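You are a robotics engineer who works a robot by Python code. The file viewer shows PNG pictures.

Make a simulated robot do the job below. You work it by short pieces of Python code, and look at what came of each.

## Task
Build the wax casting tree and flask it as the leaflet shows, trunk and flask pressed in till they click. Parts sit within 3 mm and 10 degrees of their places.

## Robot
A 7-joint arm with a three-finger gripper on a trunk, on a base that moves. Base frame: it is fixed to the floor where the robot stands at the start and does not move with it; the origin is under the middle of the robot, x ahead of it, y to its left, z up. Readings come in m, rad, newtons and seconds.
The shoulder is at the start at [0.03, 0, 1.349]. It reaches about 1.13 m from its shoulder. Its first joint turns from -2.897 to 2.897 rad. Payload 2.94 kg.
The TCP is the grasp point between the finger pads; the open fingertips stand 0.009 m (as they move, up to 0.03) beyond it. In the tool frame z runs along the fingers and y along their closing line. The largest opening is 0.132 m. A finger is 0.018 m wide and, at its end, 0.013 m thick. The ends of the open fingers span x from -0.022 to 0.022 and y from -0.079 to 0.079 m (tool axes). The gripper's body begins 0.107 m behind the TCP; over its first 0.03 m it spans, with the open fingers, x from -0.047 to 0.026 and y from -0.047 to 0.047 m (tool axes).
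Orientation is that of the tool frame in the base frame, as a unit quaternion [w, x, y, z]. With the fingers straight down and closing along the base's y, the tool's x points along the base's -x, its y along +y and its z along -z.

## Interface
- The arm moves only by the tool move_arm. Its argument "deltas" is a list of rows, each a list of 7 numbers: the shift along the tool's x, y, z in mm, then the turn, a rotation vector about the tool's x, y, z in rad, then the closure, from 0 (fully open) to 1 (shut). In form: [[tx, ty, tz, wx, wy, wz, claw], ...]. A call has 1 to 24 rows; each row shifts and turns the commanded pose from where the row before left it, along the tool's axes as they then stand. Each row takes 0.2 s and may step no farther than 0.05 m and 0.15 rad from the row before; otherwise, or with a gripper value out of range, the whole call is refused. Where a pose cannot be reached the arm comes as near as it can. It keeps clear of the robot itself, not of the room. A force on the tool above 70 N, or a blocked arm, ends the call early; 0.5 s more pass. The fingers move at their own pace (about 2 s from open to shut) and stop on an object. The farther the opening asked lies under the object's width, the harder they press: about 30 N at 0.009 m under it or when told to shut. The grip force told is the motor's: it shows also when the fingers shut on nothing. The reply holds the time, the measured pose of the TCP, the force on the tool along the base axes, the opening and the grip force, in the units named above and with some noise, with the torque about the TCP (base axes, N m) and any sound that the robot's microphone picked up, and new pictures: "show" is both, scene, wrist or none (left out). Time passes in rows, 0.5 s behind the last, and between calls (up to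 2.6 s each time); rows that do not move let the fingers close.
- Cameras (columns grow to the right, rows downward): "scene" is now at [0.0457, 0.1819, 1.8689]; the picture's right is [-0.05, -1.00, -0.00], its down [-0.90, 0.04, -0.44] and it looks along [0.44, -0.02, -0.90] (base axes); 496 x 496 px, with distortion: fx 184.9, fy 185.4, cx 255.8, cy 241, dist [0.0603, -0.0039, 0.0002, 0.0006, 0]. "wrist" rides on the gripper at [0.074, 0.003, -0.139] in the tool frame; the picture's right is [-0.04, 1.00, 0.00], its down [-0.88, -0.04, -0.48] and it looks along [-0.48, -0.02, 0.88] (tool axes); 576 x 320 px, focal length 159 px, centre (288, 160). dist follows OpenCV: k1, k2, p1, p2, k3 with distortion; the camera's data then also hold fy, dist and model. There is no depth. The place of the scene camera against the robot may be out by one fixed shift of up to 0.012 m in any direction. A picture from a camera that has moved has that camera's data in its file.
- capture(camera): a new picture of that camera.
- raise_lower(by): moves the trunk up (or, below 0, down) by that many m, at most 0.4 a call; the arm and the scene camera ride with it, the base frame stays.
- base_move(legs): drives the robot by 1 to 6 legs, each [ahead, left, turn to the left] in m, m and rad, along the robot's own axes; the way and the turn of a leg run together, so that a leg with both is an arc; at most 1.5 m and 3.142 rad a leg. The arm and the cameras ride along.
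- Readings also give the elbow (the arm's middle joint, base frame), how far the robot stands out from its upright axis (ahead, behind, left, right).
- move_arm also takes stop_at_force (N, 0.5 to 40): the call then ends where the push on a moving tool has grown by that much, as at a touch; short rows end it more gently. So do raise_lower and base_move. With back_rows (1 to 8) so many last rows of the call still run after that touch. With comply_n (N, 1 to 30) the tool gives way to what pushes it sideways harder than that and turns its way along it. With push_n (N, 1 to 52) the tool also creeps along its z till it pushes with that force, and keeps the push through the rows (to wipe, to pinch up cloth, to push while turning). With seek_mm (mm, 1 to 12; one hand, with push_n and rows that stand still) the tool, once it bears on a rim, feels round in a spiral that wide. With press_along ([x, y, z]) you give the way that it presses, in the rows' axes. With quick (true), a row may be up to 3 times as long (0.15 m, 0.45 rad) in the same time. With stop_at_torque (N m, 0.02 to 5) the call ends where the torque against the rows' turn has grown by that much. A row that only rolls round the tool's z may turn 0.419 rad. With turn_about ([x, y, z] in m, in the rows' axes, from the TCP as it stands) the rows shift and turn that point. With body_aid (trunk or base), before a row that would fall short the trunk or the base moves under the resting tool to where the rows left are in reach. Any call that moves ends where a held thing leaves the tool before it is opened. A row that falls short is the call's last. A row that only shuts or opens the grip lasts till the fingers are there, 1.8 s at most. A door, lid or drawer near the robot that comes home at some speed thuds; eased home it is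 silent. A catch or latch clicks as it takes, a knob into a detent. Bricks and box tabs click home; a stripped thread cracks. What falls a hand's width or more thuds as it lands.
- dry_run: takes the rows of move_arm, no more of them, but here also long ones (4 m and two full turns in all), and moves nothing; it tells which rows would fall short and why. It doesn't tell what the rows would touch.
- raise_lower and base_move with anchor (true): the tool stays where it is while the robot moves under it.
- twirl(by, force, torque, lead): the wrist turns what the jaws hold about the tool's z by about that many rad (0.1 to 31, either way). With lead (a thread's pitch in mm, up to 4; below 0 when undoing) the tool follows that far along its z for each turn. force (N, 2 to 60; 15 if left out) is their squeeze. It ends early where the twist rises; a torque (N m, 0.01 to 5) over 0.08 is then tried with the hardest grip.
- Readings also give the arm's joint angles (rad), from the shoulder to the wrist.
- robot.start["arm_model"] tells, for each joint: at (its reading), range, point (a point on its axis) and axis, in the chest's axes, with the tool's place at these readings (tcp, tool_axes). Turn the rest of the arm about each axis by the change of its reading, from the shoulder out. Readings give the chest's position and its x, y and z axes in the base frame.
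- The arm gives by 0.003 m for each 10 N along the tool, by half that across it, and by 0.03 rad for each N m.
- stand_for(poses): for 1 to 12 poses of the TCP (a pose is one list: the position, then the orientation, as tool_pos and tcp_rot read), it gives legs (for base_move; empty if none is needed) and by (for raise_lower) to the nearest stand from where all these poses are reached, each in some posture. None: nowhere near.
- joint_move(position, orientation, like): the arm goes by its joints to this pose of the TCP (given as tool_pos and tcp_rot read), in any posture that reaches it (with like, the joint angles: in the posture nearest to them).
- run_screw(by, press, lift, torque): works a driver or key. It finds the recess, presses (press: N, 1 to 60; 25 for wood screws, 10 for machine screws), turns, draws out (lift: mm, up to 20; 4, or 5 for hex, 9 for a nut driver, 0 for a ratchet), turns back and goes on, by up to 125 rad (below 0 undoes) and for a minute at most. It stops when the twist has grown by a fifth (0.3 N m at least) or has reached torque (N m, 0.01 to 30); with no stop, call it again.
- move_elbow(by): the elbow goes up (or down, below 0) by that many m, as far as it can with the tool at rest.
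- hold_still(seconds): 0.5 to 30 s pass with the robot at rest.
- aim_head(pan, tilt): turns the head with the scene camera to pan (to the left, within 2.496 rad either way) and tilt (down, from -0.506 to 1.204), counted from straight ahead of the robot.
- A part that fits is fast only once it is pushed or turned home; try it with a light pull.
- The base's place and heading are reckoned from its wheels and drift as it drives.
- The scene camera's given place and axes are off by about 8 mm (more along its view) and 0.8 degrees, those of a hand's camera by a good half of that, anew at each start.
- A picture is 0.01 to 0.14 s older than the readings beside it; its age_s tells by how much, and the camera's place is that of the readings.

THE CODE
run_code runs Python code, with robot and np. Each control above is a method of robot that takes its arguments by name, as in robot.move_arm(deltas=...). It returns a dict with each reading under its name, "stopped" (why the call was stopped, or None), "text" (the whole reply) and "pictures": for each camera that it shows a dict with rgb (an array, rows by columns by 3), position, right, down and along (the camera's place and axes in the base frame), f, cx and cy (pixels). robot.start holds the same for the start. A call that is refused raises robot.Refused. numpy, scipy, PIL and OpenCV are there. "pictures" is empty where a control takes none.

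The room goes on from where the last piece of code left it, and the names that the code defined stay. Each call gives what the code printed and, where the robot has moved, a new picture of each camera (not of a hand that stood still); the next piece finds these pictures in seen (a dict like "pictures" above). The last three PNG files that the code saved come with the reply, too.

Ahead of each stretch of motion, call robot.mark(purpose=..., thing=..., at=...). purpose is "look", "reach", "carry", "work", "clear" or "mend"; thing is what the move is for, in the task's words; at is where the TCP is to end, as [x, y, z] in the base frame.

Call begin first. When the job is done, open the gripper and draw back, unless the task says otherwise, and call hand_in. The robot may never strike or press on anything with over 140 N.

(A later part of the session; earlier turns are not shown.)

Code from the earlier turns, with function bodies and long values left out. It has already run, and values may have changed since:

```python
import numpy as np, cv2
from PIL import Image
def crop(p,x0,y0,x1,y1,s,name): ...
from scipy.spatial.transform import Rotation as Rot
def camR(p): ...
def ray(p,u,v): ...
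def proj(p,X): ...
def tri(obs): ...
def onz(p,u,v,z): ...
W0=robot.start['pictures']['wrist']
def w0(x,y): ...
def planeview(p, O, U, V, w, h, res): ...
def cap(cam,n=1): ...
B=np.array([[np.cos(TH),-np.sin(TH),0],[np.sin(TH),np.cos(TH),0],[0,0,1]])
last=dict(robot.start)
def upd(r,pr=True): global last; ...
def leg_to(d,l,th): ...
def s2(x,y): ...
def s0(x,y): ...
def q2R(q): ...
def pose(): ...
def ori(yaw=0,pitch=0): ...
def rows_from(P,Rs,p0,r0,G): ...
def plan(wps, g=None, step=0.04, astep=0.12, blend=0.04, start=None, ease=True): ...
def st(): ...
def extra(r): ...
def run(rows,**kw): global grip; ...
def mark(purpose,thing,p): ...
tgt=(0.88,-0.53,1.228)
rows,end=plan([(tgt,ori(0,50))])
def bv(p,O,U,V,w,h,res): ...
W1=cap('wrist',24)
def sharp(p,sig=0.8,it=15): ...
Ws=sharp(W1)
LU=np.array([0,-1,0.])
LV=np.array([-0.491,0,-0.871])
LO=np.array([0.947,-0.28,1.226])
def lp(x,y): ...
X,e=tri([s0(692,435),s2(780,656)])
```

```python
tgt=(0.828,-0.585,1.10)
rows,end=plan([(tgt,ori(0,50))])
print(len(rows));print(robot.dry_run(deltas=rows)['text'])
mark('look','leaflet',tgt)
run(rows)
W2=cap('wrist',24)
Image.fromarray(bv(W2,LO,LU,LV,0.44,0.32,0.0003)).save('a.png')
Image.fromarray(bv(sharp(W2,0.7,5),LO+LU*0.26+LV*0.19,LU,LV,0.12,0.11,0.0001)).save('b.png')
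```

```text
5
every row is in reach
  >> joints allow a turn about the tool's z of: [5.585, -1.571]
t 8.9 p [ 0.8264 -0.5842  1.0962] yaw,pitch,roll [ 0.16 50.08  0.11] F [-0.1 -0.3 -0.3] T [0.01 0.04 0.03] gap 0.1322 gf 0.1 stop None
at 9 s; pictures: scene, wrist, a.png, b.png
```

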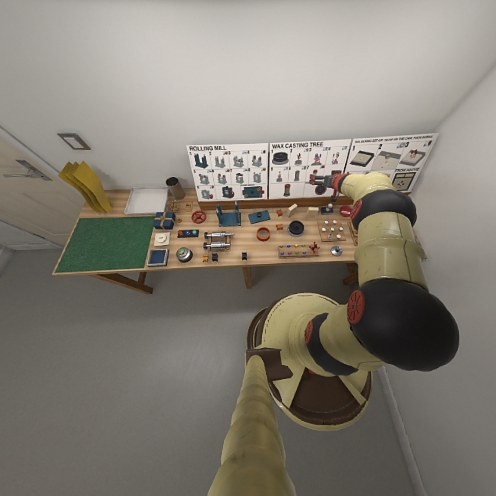

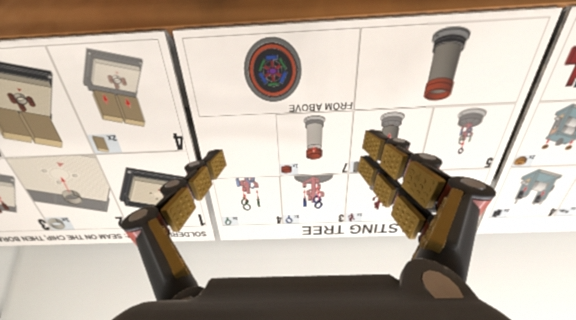

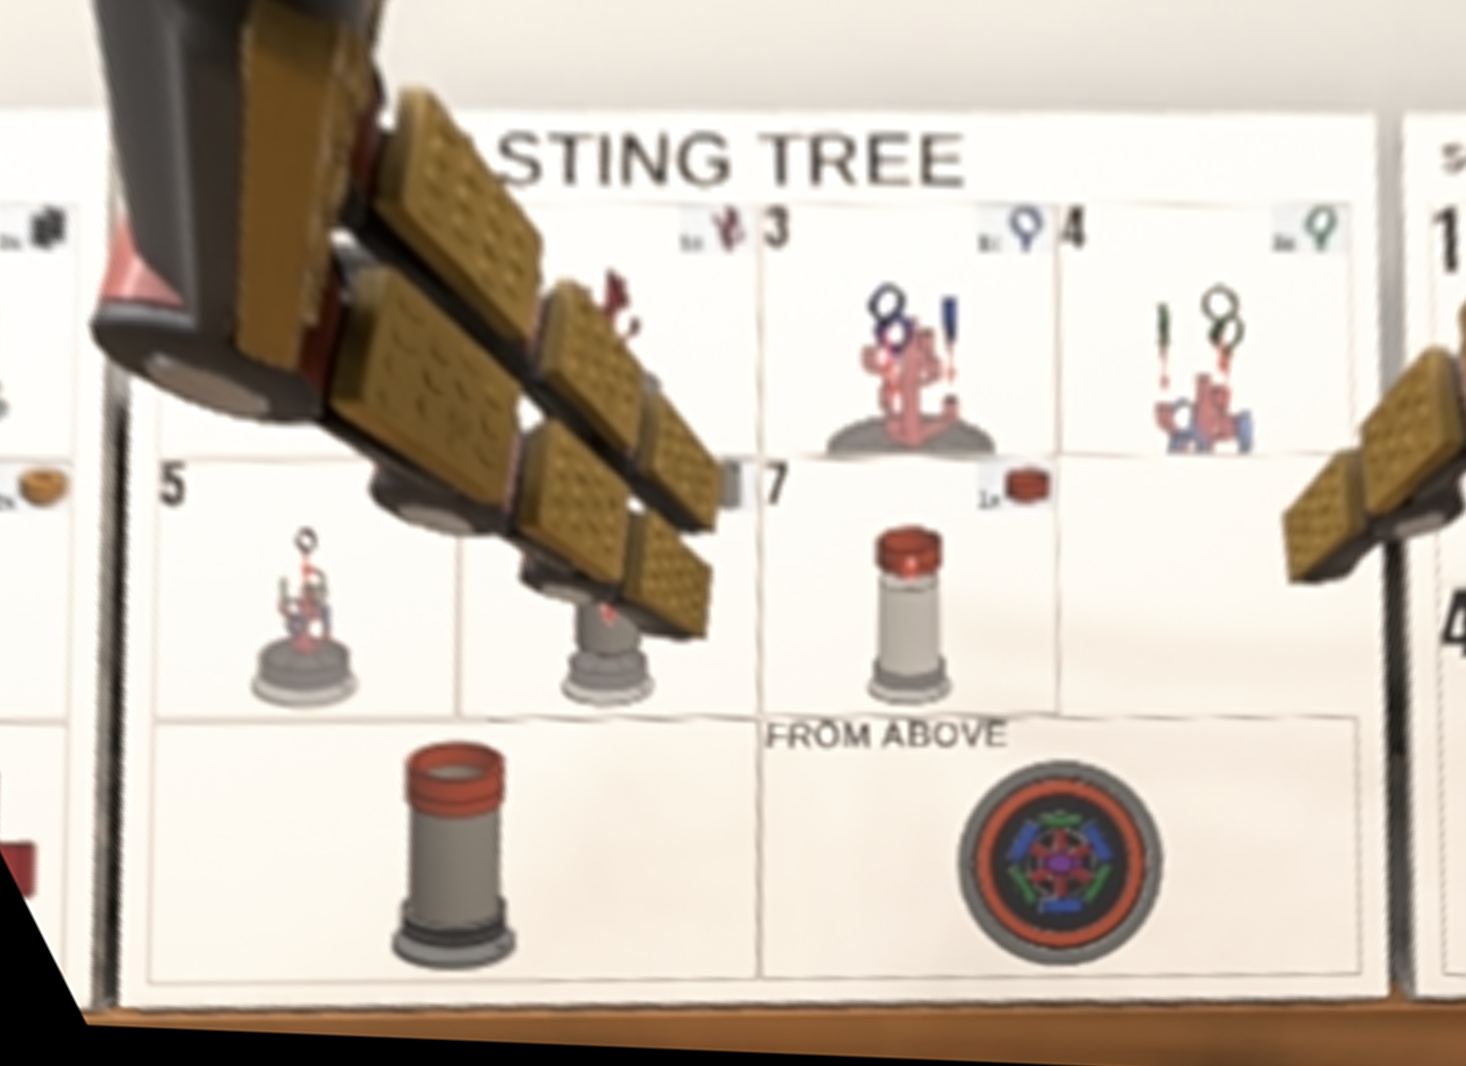

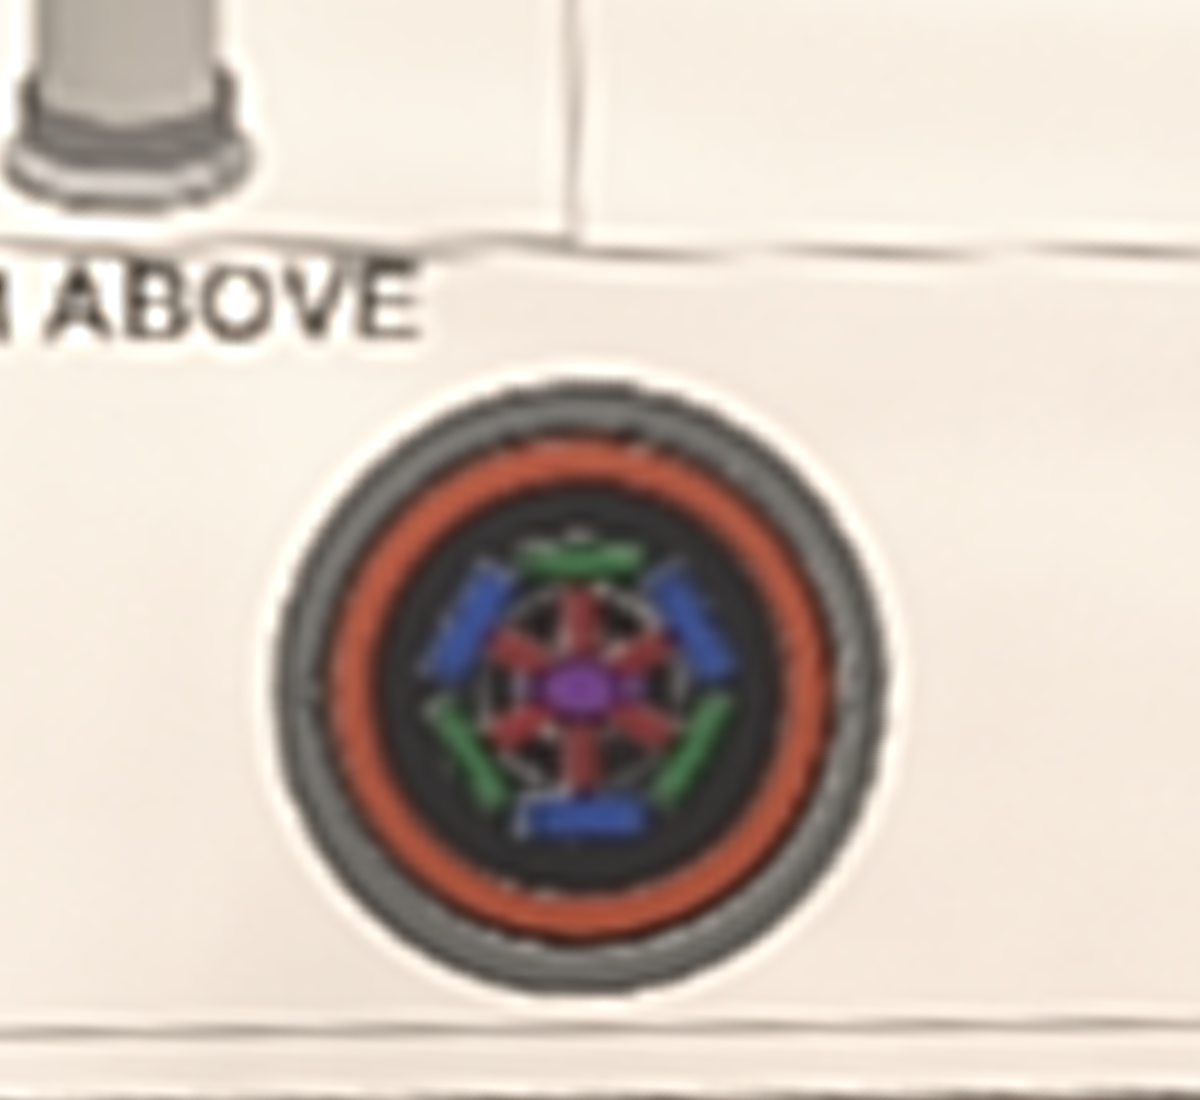

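```python
VIEWS={}
def snap(name,n=12):
    p=cap('wrist',n);p['tp'],p['tR']=pose();p['gap']=last['finger_gap'];p['q']=list(last['joint angles']);VIEWS[name]=p;return p
tgt=(0.665,-0.46,0.985)
rows,end=plan([((0.70,-0.49,1.06),ori(0,10)),(tgt,ori(0,0))])
print(len(rows));print(robot.dry_run(deltas=rows)['text'])
mark('look','sprue base',tgt)
run(rows)
W3=snap('base0',16)
def gam(im,g=0.55): return (255*(np.asarray(im)/255.)**g).astype(np.uint8)
crop(gam(W3['flt']),220,60,360,180,9,'a.png')
print(W3['position']@B, last['joint angles'])
```

```text
10
every row is in reach
  >> joints allow a turn about the tool's z of: [3.142, -2.793]
t 12.1 p [ 0.6628 -0.4586  0.9886] yaw,pitch,roll [-0.1   0.1  -0.13] F [ 0.5  0.  -0.1] T [ 0.01  0.02 -0.04] gap 0.1322 gf 0.0 stop None
[ 0.5884 -0.4557  1.1279] [0.152, 0.74, 0.258, 1.628, -0.002, 0.508, -0.143]
at 12 s; pictures: scene, wrist, a.png
```

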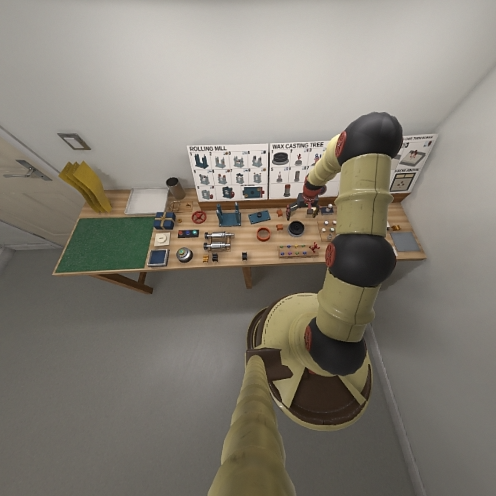

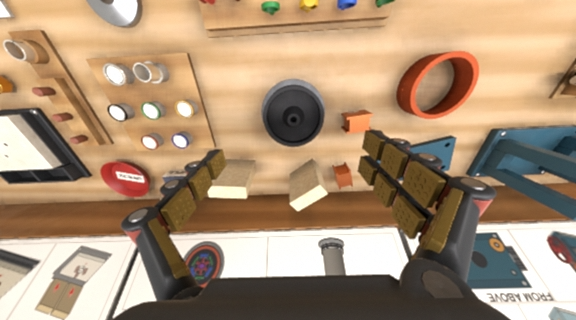

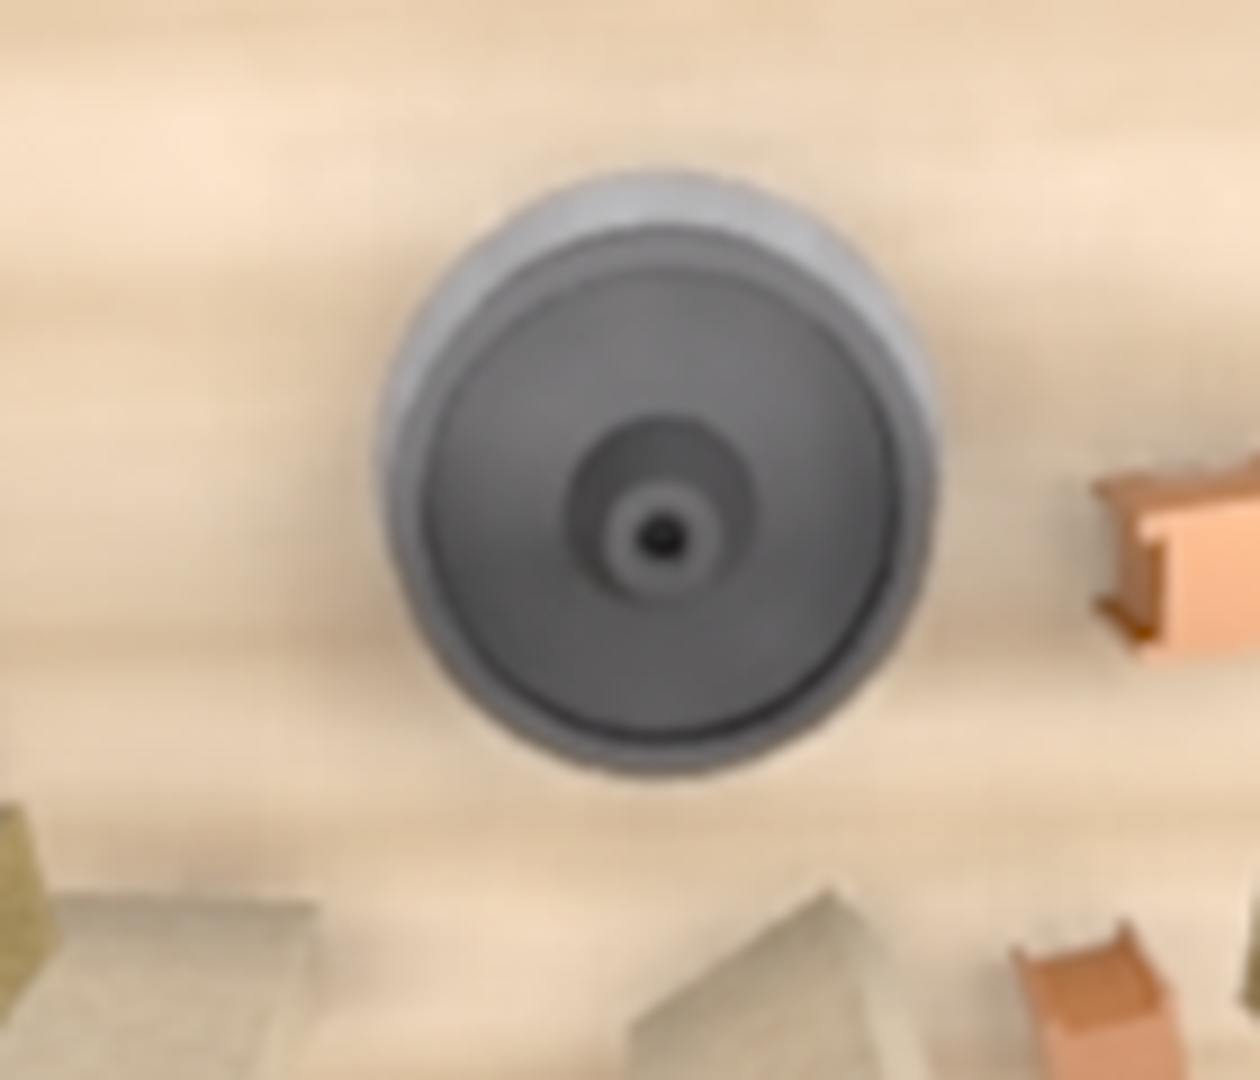

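```python
def w0(x,y):return (W0,180+x/4-.5,150+y/4-.5)
X,e=tri([s0(760,680),s2(745,974),w0(592,318)]);print(X@B,e)
X,e=tri([s0(632,636),s2(634,884),w0(680,337),(W3,220+662/9-.5,60+538/9-.5)]);print(X@B,e)
X,e=tri([s0(627,770),s2(550,1040),w0(765,204)]);print(X@B,e)
Image.fromarray(gam(bv(sharp(W3,0.7,3),[0.71,-0.38,0.885],[0,-1,0],[-1,0,0],0.14,0.14,0.00014),0.9)).save('a.png')
```

```text
[ 0.5103 -0.5307  0.9378] [0.0045, 0.0055, 0.0037]
[ 0.6479 -0.4548  0.8824] [0.0056, 0.0008, 0.0051, 0.0044]
[ 0.4728 -0.3517  0.8933] [0.0031, 0.0034, 0.003]
at 12 s; pictures: a.png
```

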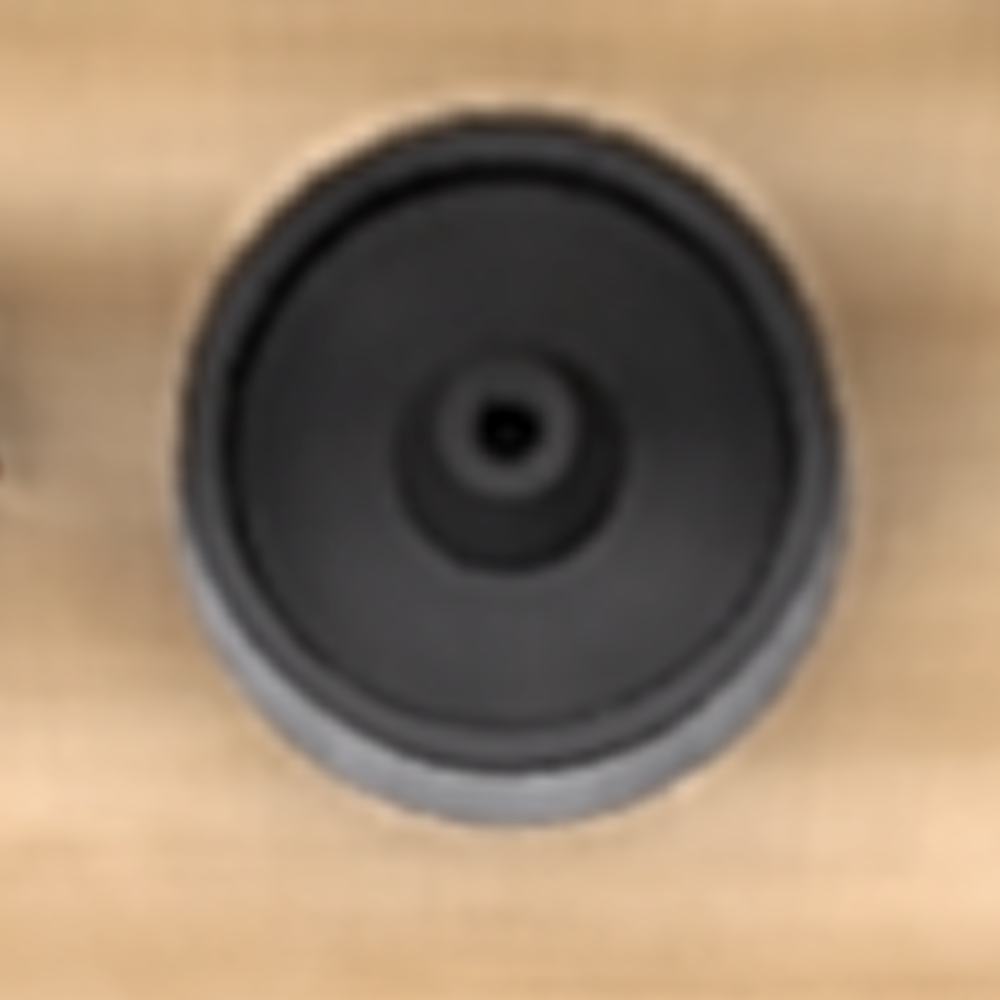

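```python
tgt=(0.565,-0.50,0.995)
mark('reach','wax trunk',(0.505,-0.53,0.99))
rows,end=plan([(tgt,ori(0,0))],g=0.25)
run(rows)
W4=snap('rack0',16)
Image.fromarray(bv(W4,[0.56,-0.32,0.89],[0,-1,0],[-1,0,0],0.28,0.14,0.00018)).save('a.png')
```

```text
>> joints allow a turn about the tool's z of: [3.142, -2.618]
t 14.1 p [ 0.5658 -0.5018  0.9956] yaw,pitch,roll [-0.1  -0.02 -0.11] F [-0.8 -0.3  0.1] T [0.02 0.   0.  ] gap 0.0985 gf 0.0 stop None
at 14 s; pictures: scene, wrist, a.png
```

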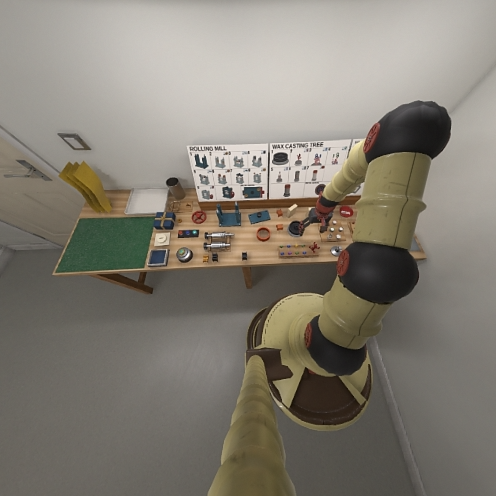

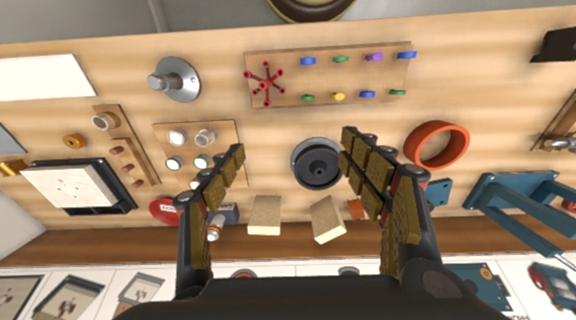

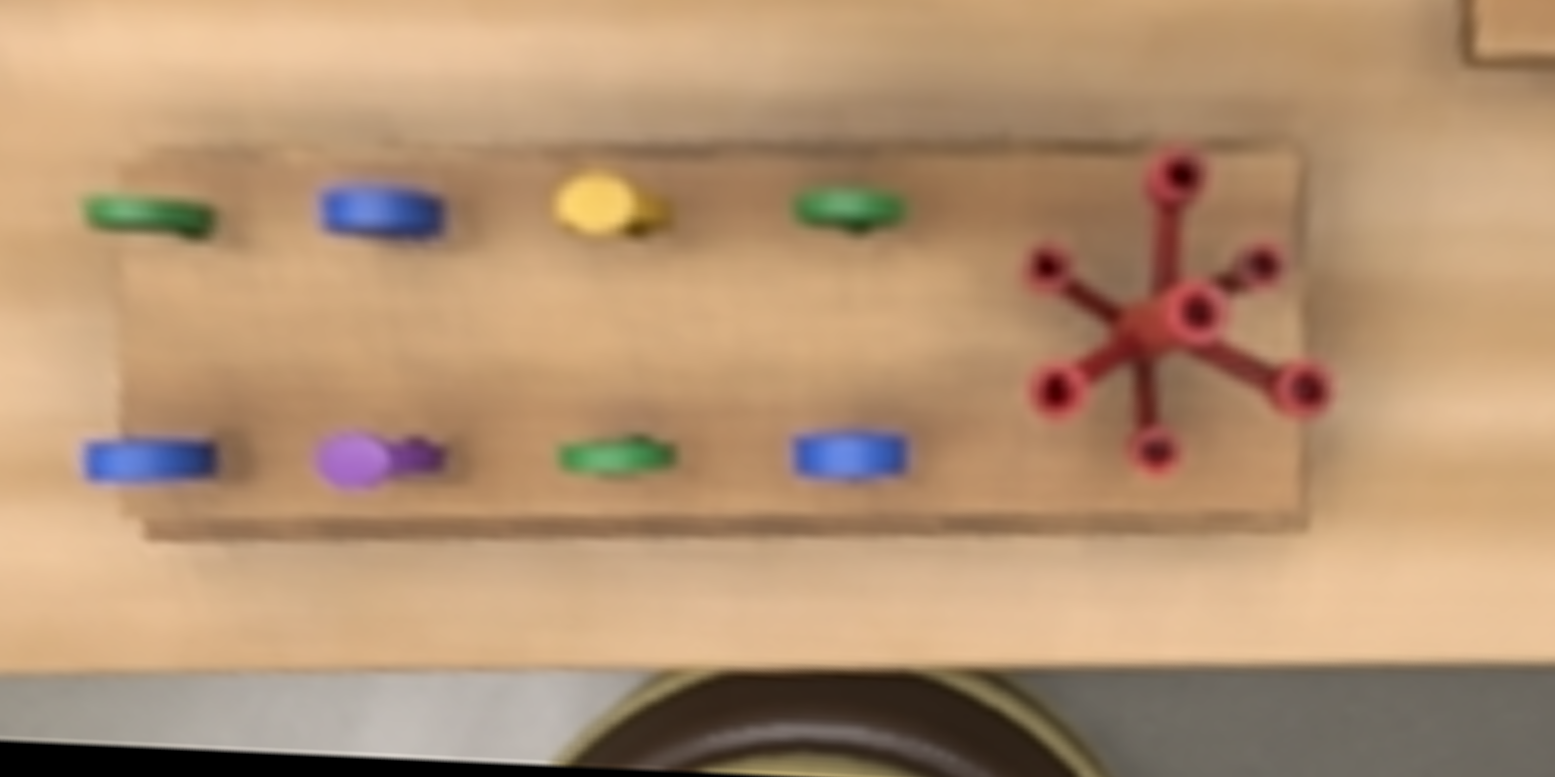

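```python
tgt=(0.502,-0.527,1.008)
mark('reach','wax trunk',tgt)
rows,end=plan([(tgt,ori(-30,0))],g=0.6)
run(rows)
W5=snap('trunk0',16)
crop(sharp(W5,0.7,3),200,60,400,240,7,'a.png')
```

```text
>> joints allow a turn about the tool's z of: [2.793, -3.142]
t 16.4 p [ 0.5029 -0.5255  1.0071] yaw,pitch,roll [-29.99  -0.14   0.22] F [-0.6 -0.   0.7] T [-0.02  0.01 -0.03] gap 0.053 gf 0.0 stop None
at 16 s; pictures: scene, wrist, a.png
```

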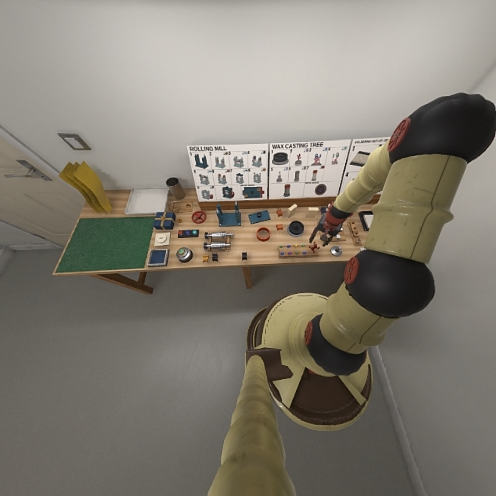

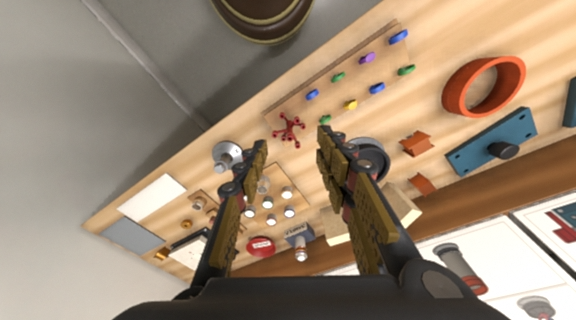

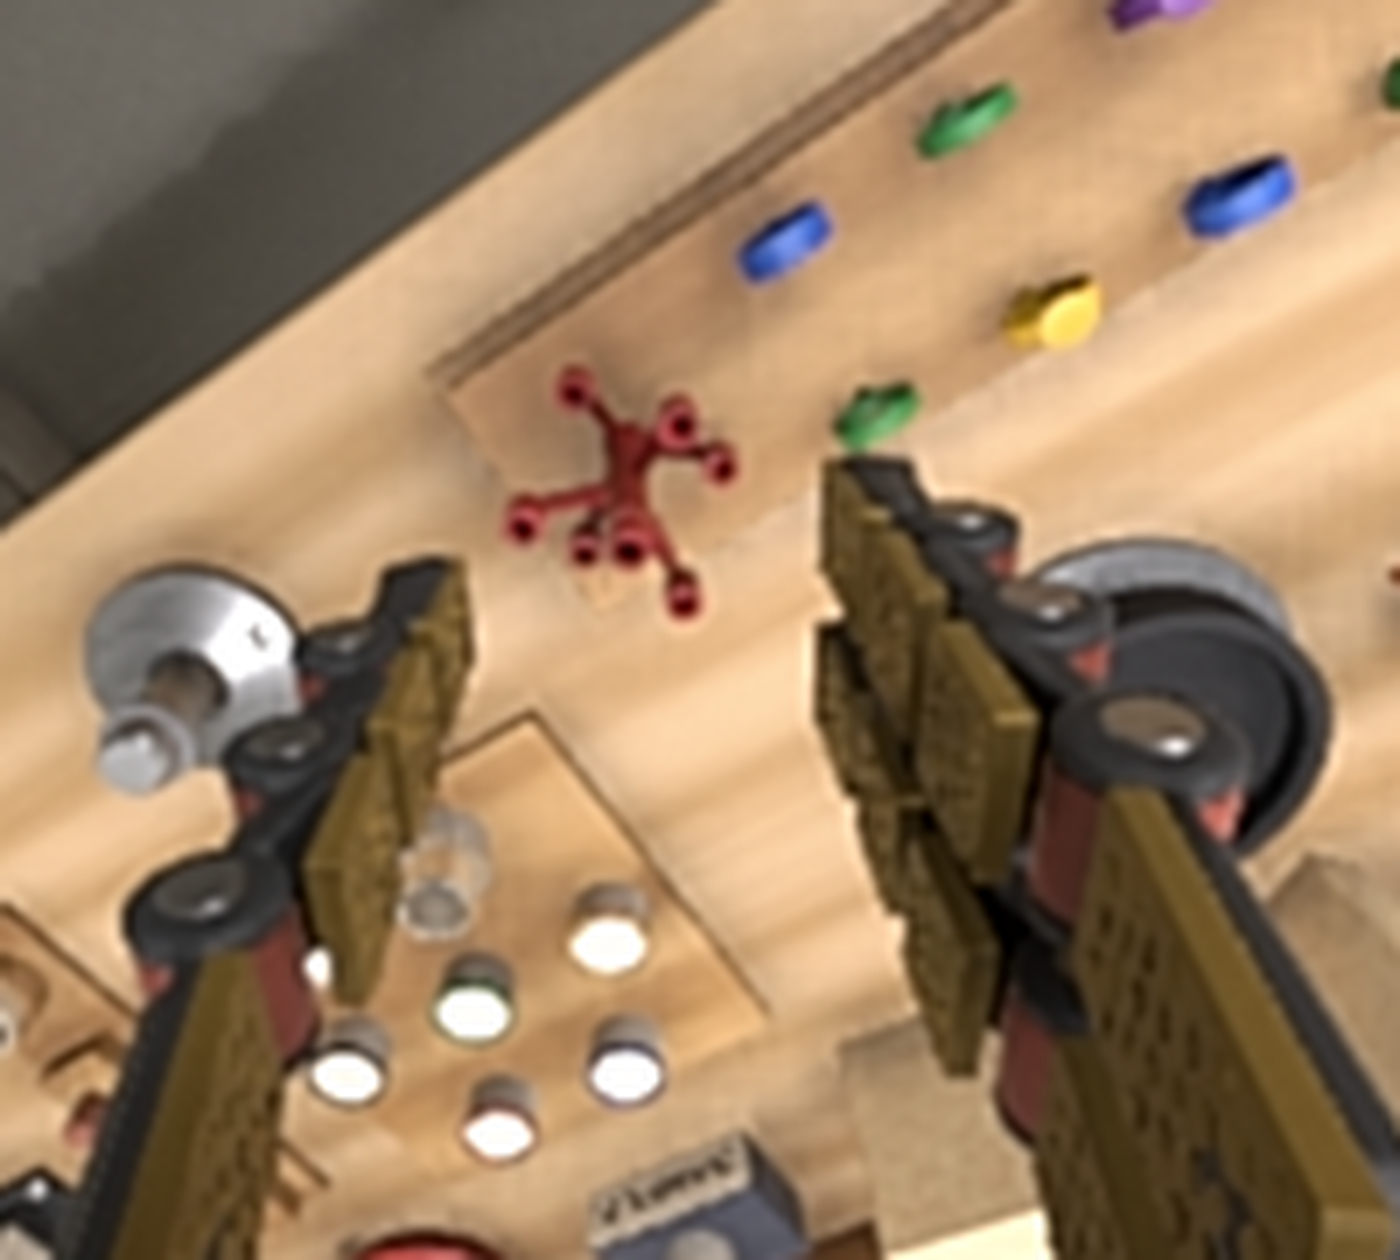

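```python
for n,p in VIEWS.items():
    c=p['position']@B;Rc=B.T@camR(p)
    print(n,p['tR'].T@(c-p['tp']),Rot.from_matrix(p['tR'].T@Rc).as_rotvec())
print([robot.capture(camera='wrist')['pictures']['wrist']['position'] for i in range(3)])
def v4(x,y): return (W4,*proj(W4,B@np.array([0.56-y*0.00018,-0.32-x*0.00018,0.89]))[0])
def v5(x,y): return (W5,200+x/7-.5,60+y/7-.5)
T={}
for n,a,b in [('top',(1197,313),(630,546)),('U0',(1180,175),(684,598)),('U120',(1056,390),(680,423)),('U240',(1305,389),(523,526)),('L60',(1047,266),(722,467)),('L180',(1155,450),(574,388)),('L300',(1262,264),(586,551))]:
    X,e=tri([v4(*a),v5(*b)]);T[n]=X@B;print(n,X@B,e)
crop(W3,0,0,576,320,3,'a.png');crop(W4,0,0,576,320,3,'b.png');crop(W5,0,0,576,320,3,'c.png')
```

```text
base0 [ 0.0742  0.0025 -0.1394] [-0.3824 -0.3984  1.5745]
rack0 [ 0.0739  0.0031 -0.1371] [-0.3831 -0.4005  1.5772]
trunk0 [ 0.0745  0.0027 -0.1389] [-0.3832 -0.402   1.5787]
[array([ 0.5676, -0.3286,  1.1462]), array([ 0.5676, -0.3286,  1.1462]), array([ 0.5676, -0.3286,  1.1462])]
top [ 0.5007 -0.524   0.9552] [0.0015, 0.0015]
U0 [ 0.5214 -0.5241  0.9379] [0.0016, 0.0016]
U120 [ 0.4904 -0.5063  0.9385] [0.0014, 0.0014]
U240 [ 0.4905 -0.5416  0.9416] [0.0013, 0.0013]
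L60 [ 0.5108 -0.5062  0.909 ] [0.0015, 0.0015]
L180 [ 0.48   -0.5245  0.9054] [0.0015, 0.0015]
L300 [ 0.511  -0.5417  0.9094] [0.0015, 0.0015]
at 16 s; pictures: a.png, b.png, c.png
```

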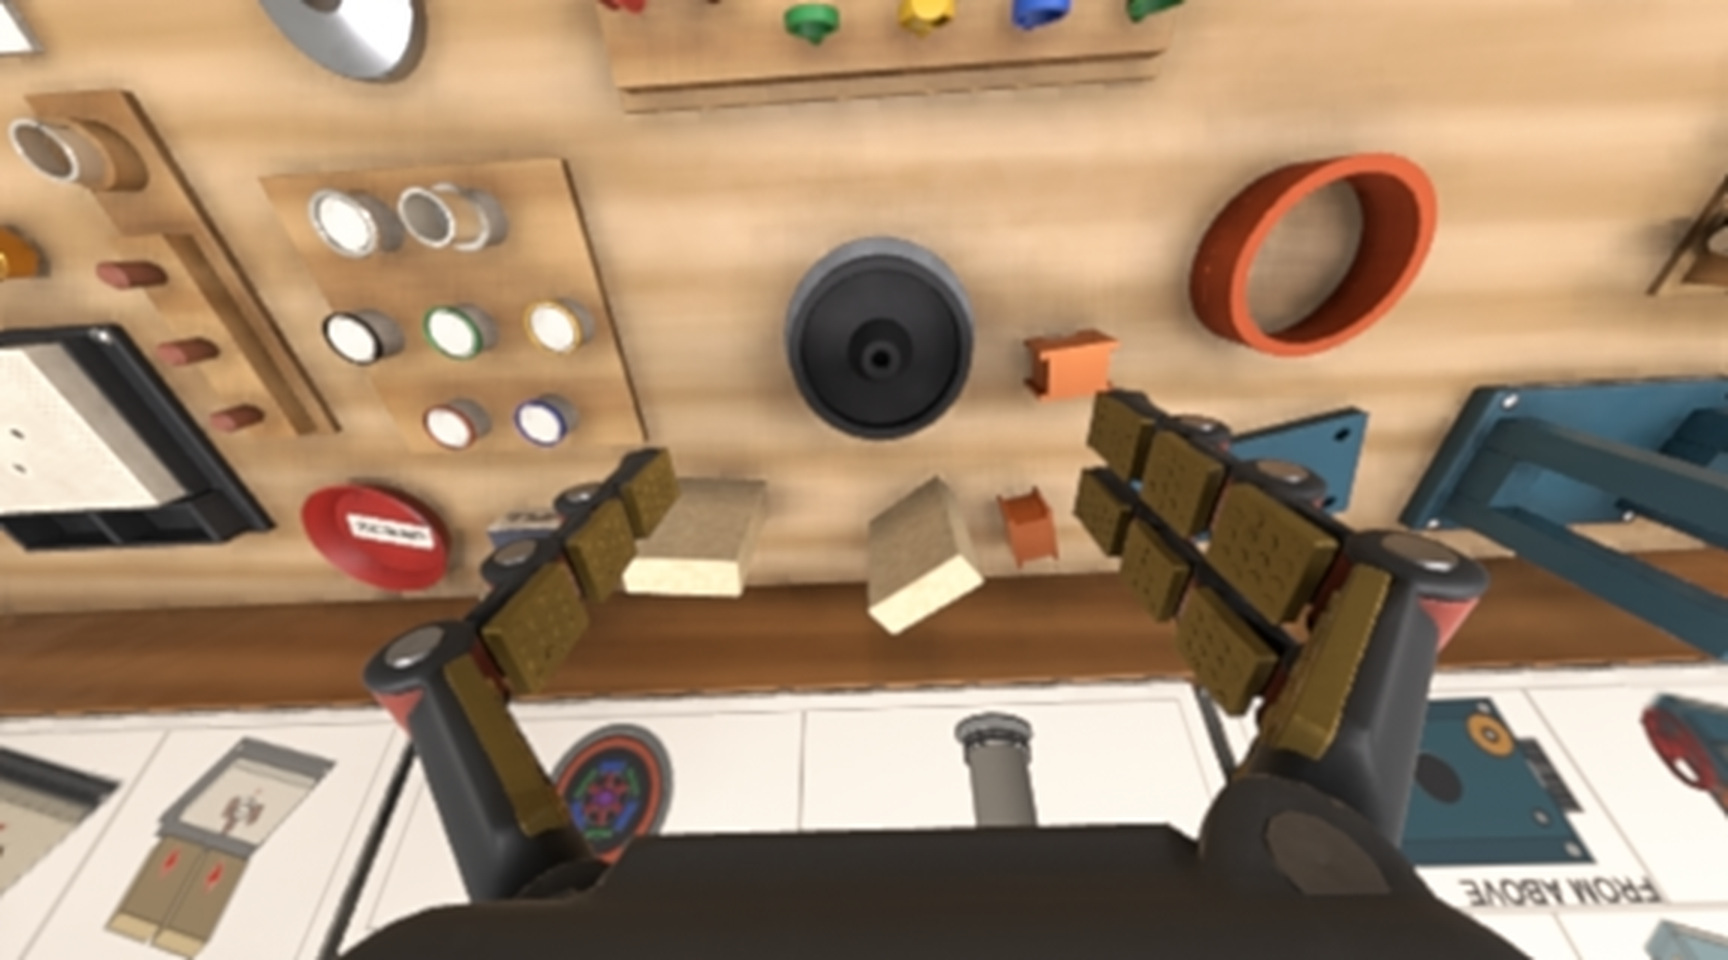

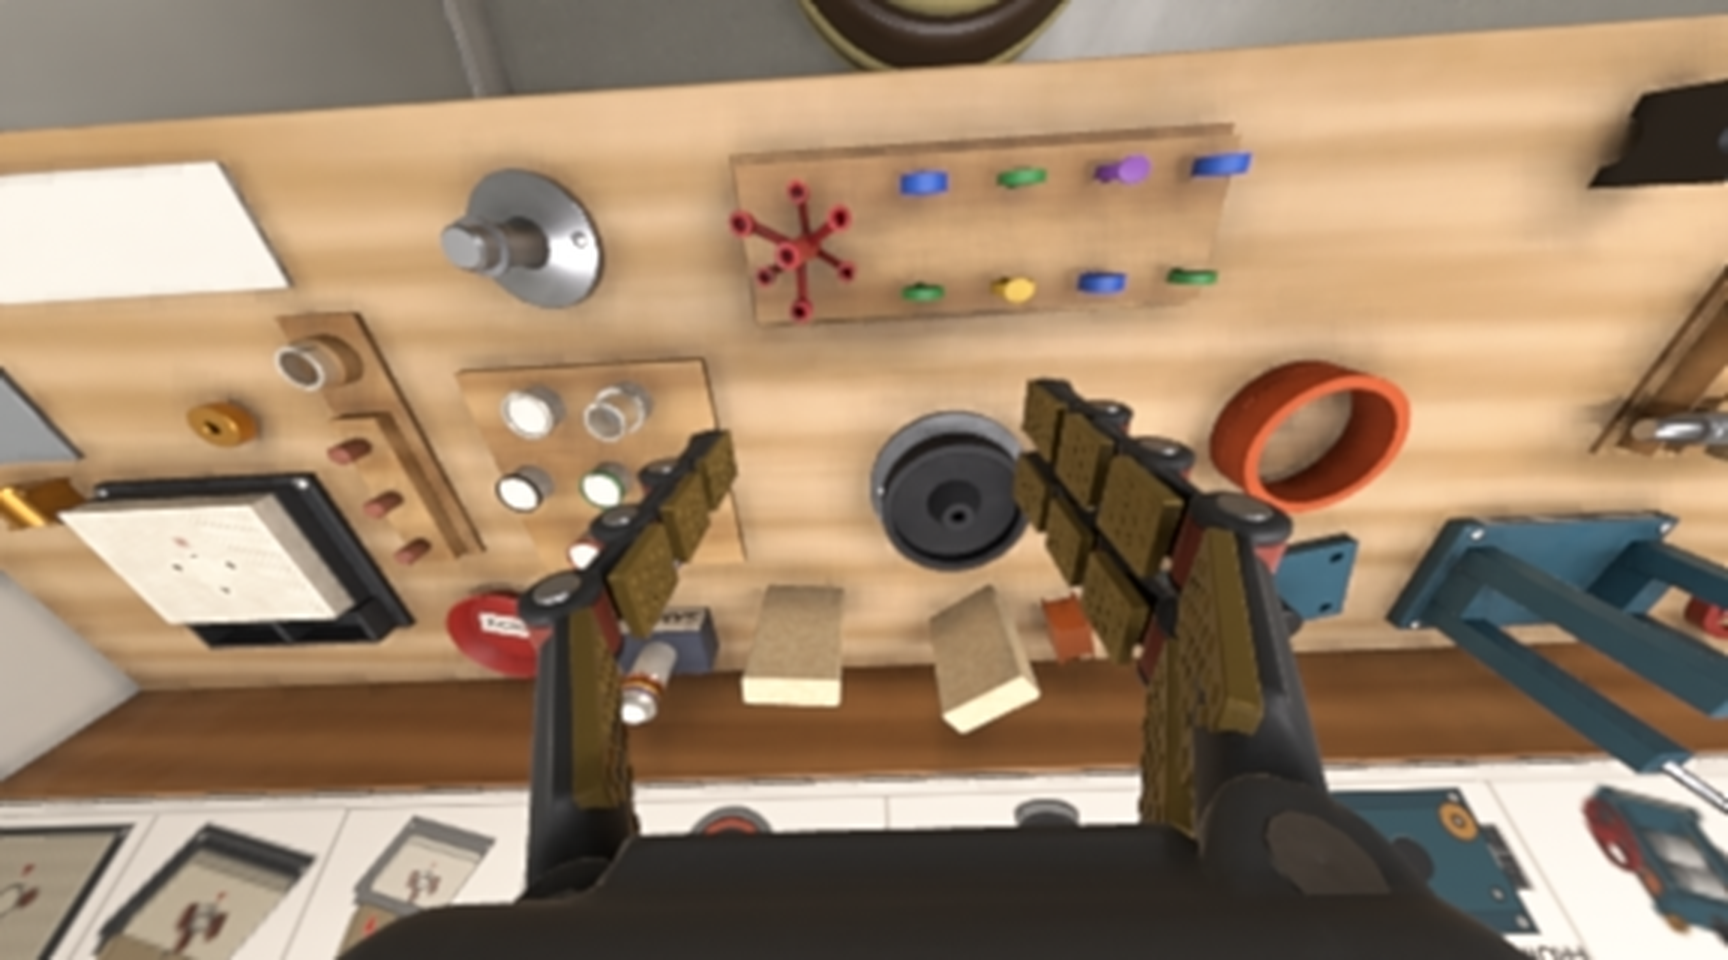

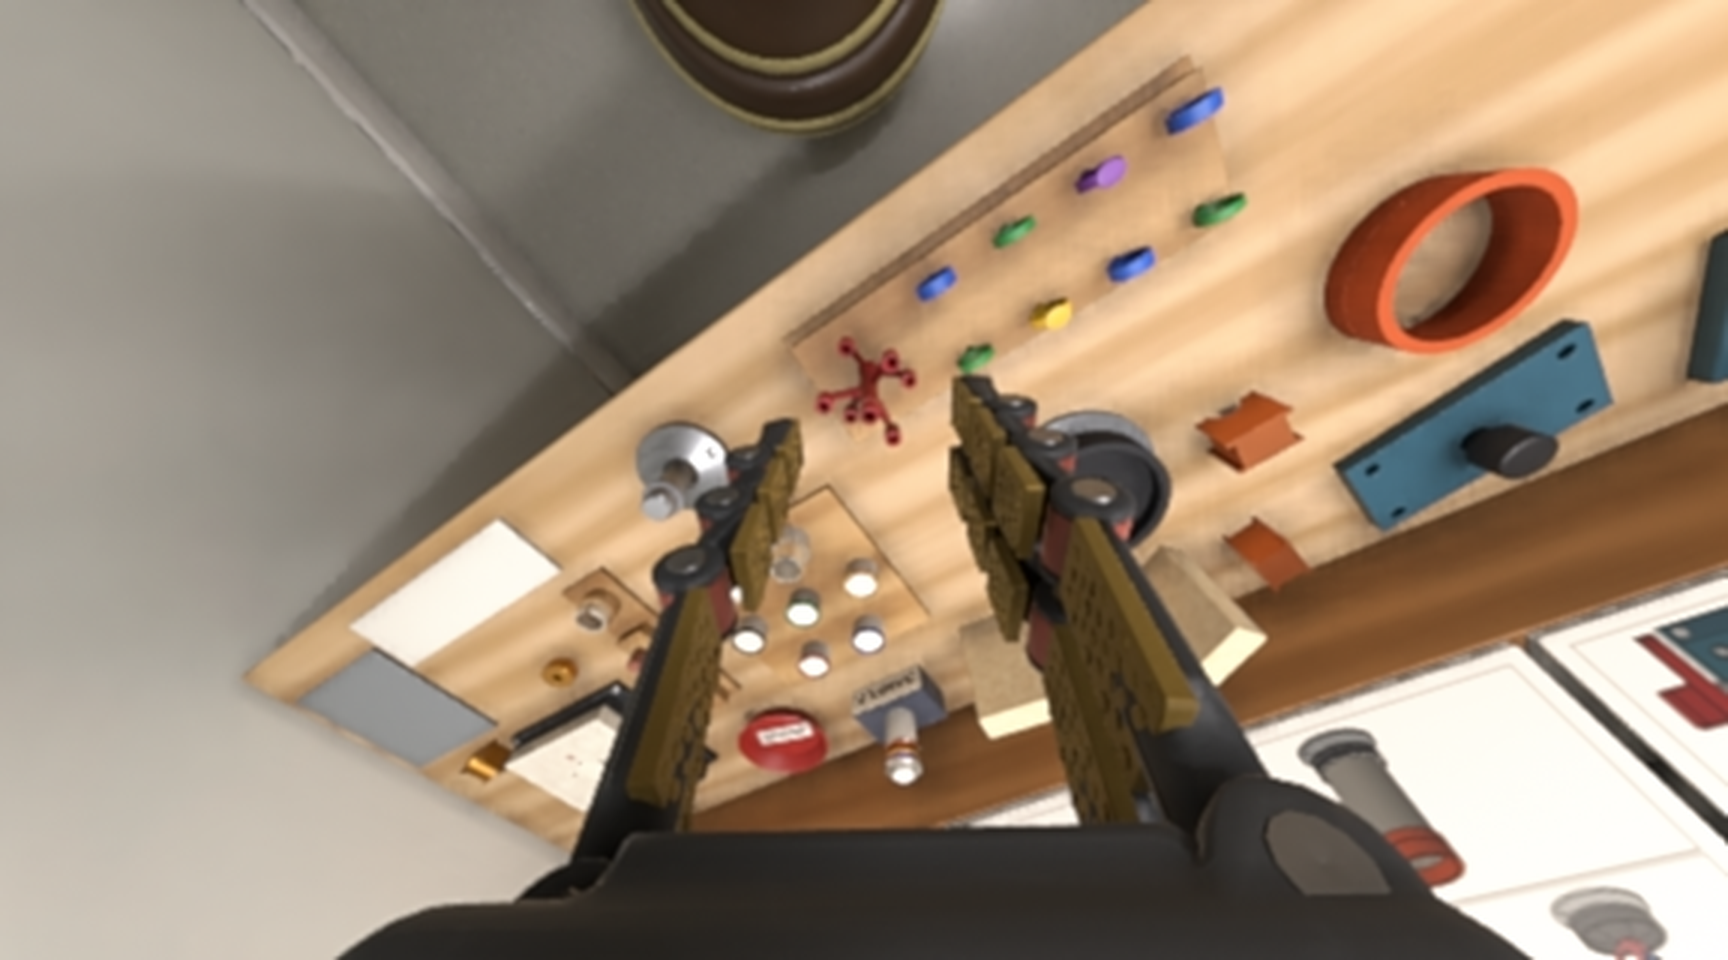

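```python
def tile(ims,name,cols=None):
    cols=cols or len(ims);h=max(i.shape[0] for i in ims);w=max(i.shape[1] for i in ims)
    out=np.zeros((h*((len(ims)+cols-1)//cols),w*cols,3),np.uint8)
    for k,i in enumerate(ims): out[k//cols*h:k//cols*h+i.shape[0],k%cols*w:k%cols*w+i.shape[1]]=i
    Image.fromarray(out).save(name)
def zoom(p,x0,y0,x1,y1,s,g=1.0):
    return gam(np.asarray(Image.fromarray(np.asarray(p['rgb']).astype(np.uint8)).resize((int((x1-x0)*s),int((y1-y0)*s)),Image.LANCZOS,box=(x0,y0,x1,y1))),g)
a=sharp(W2,0.7,3)
tile([zoom(a,180,120,240,200,12,.7),zoom(a,350,120,410,200,12,.7)],'a.png')
a=sharp(W4,0.7,3)
tile([zoom(a,200,120,260,200,12,.7),zoom(a,330,120,390,200,12,.7)],'b.png')
a=sharp(W5,0.7,3)
tile([zoom(a,230,120,350,200,12,.7)],'c.png')
```

```text
at 16 s; pictures: a.png, b.png, c.png
```

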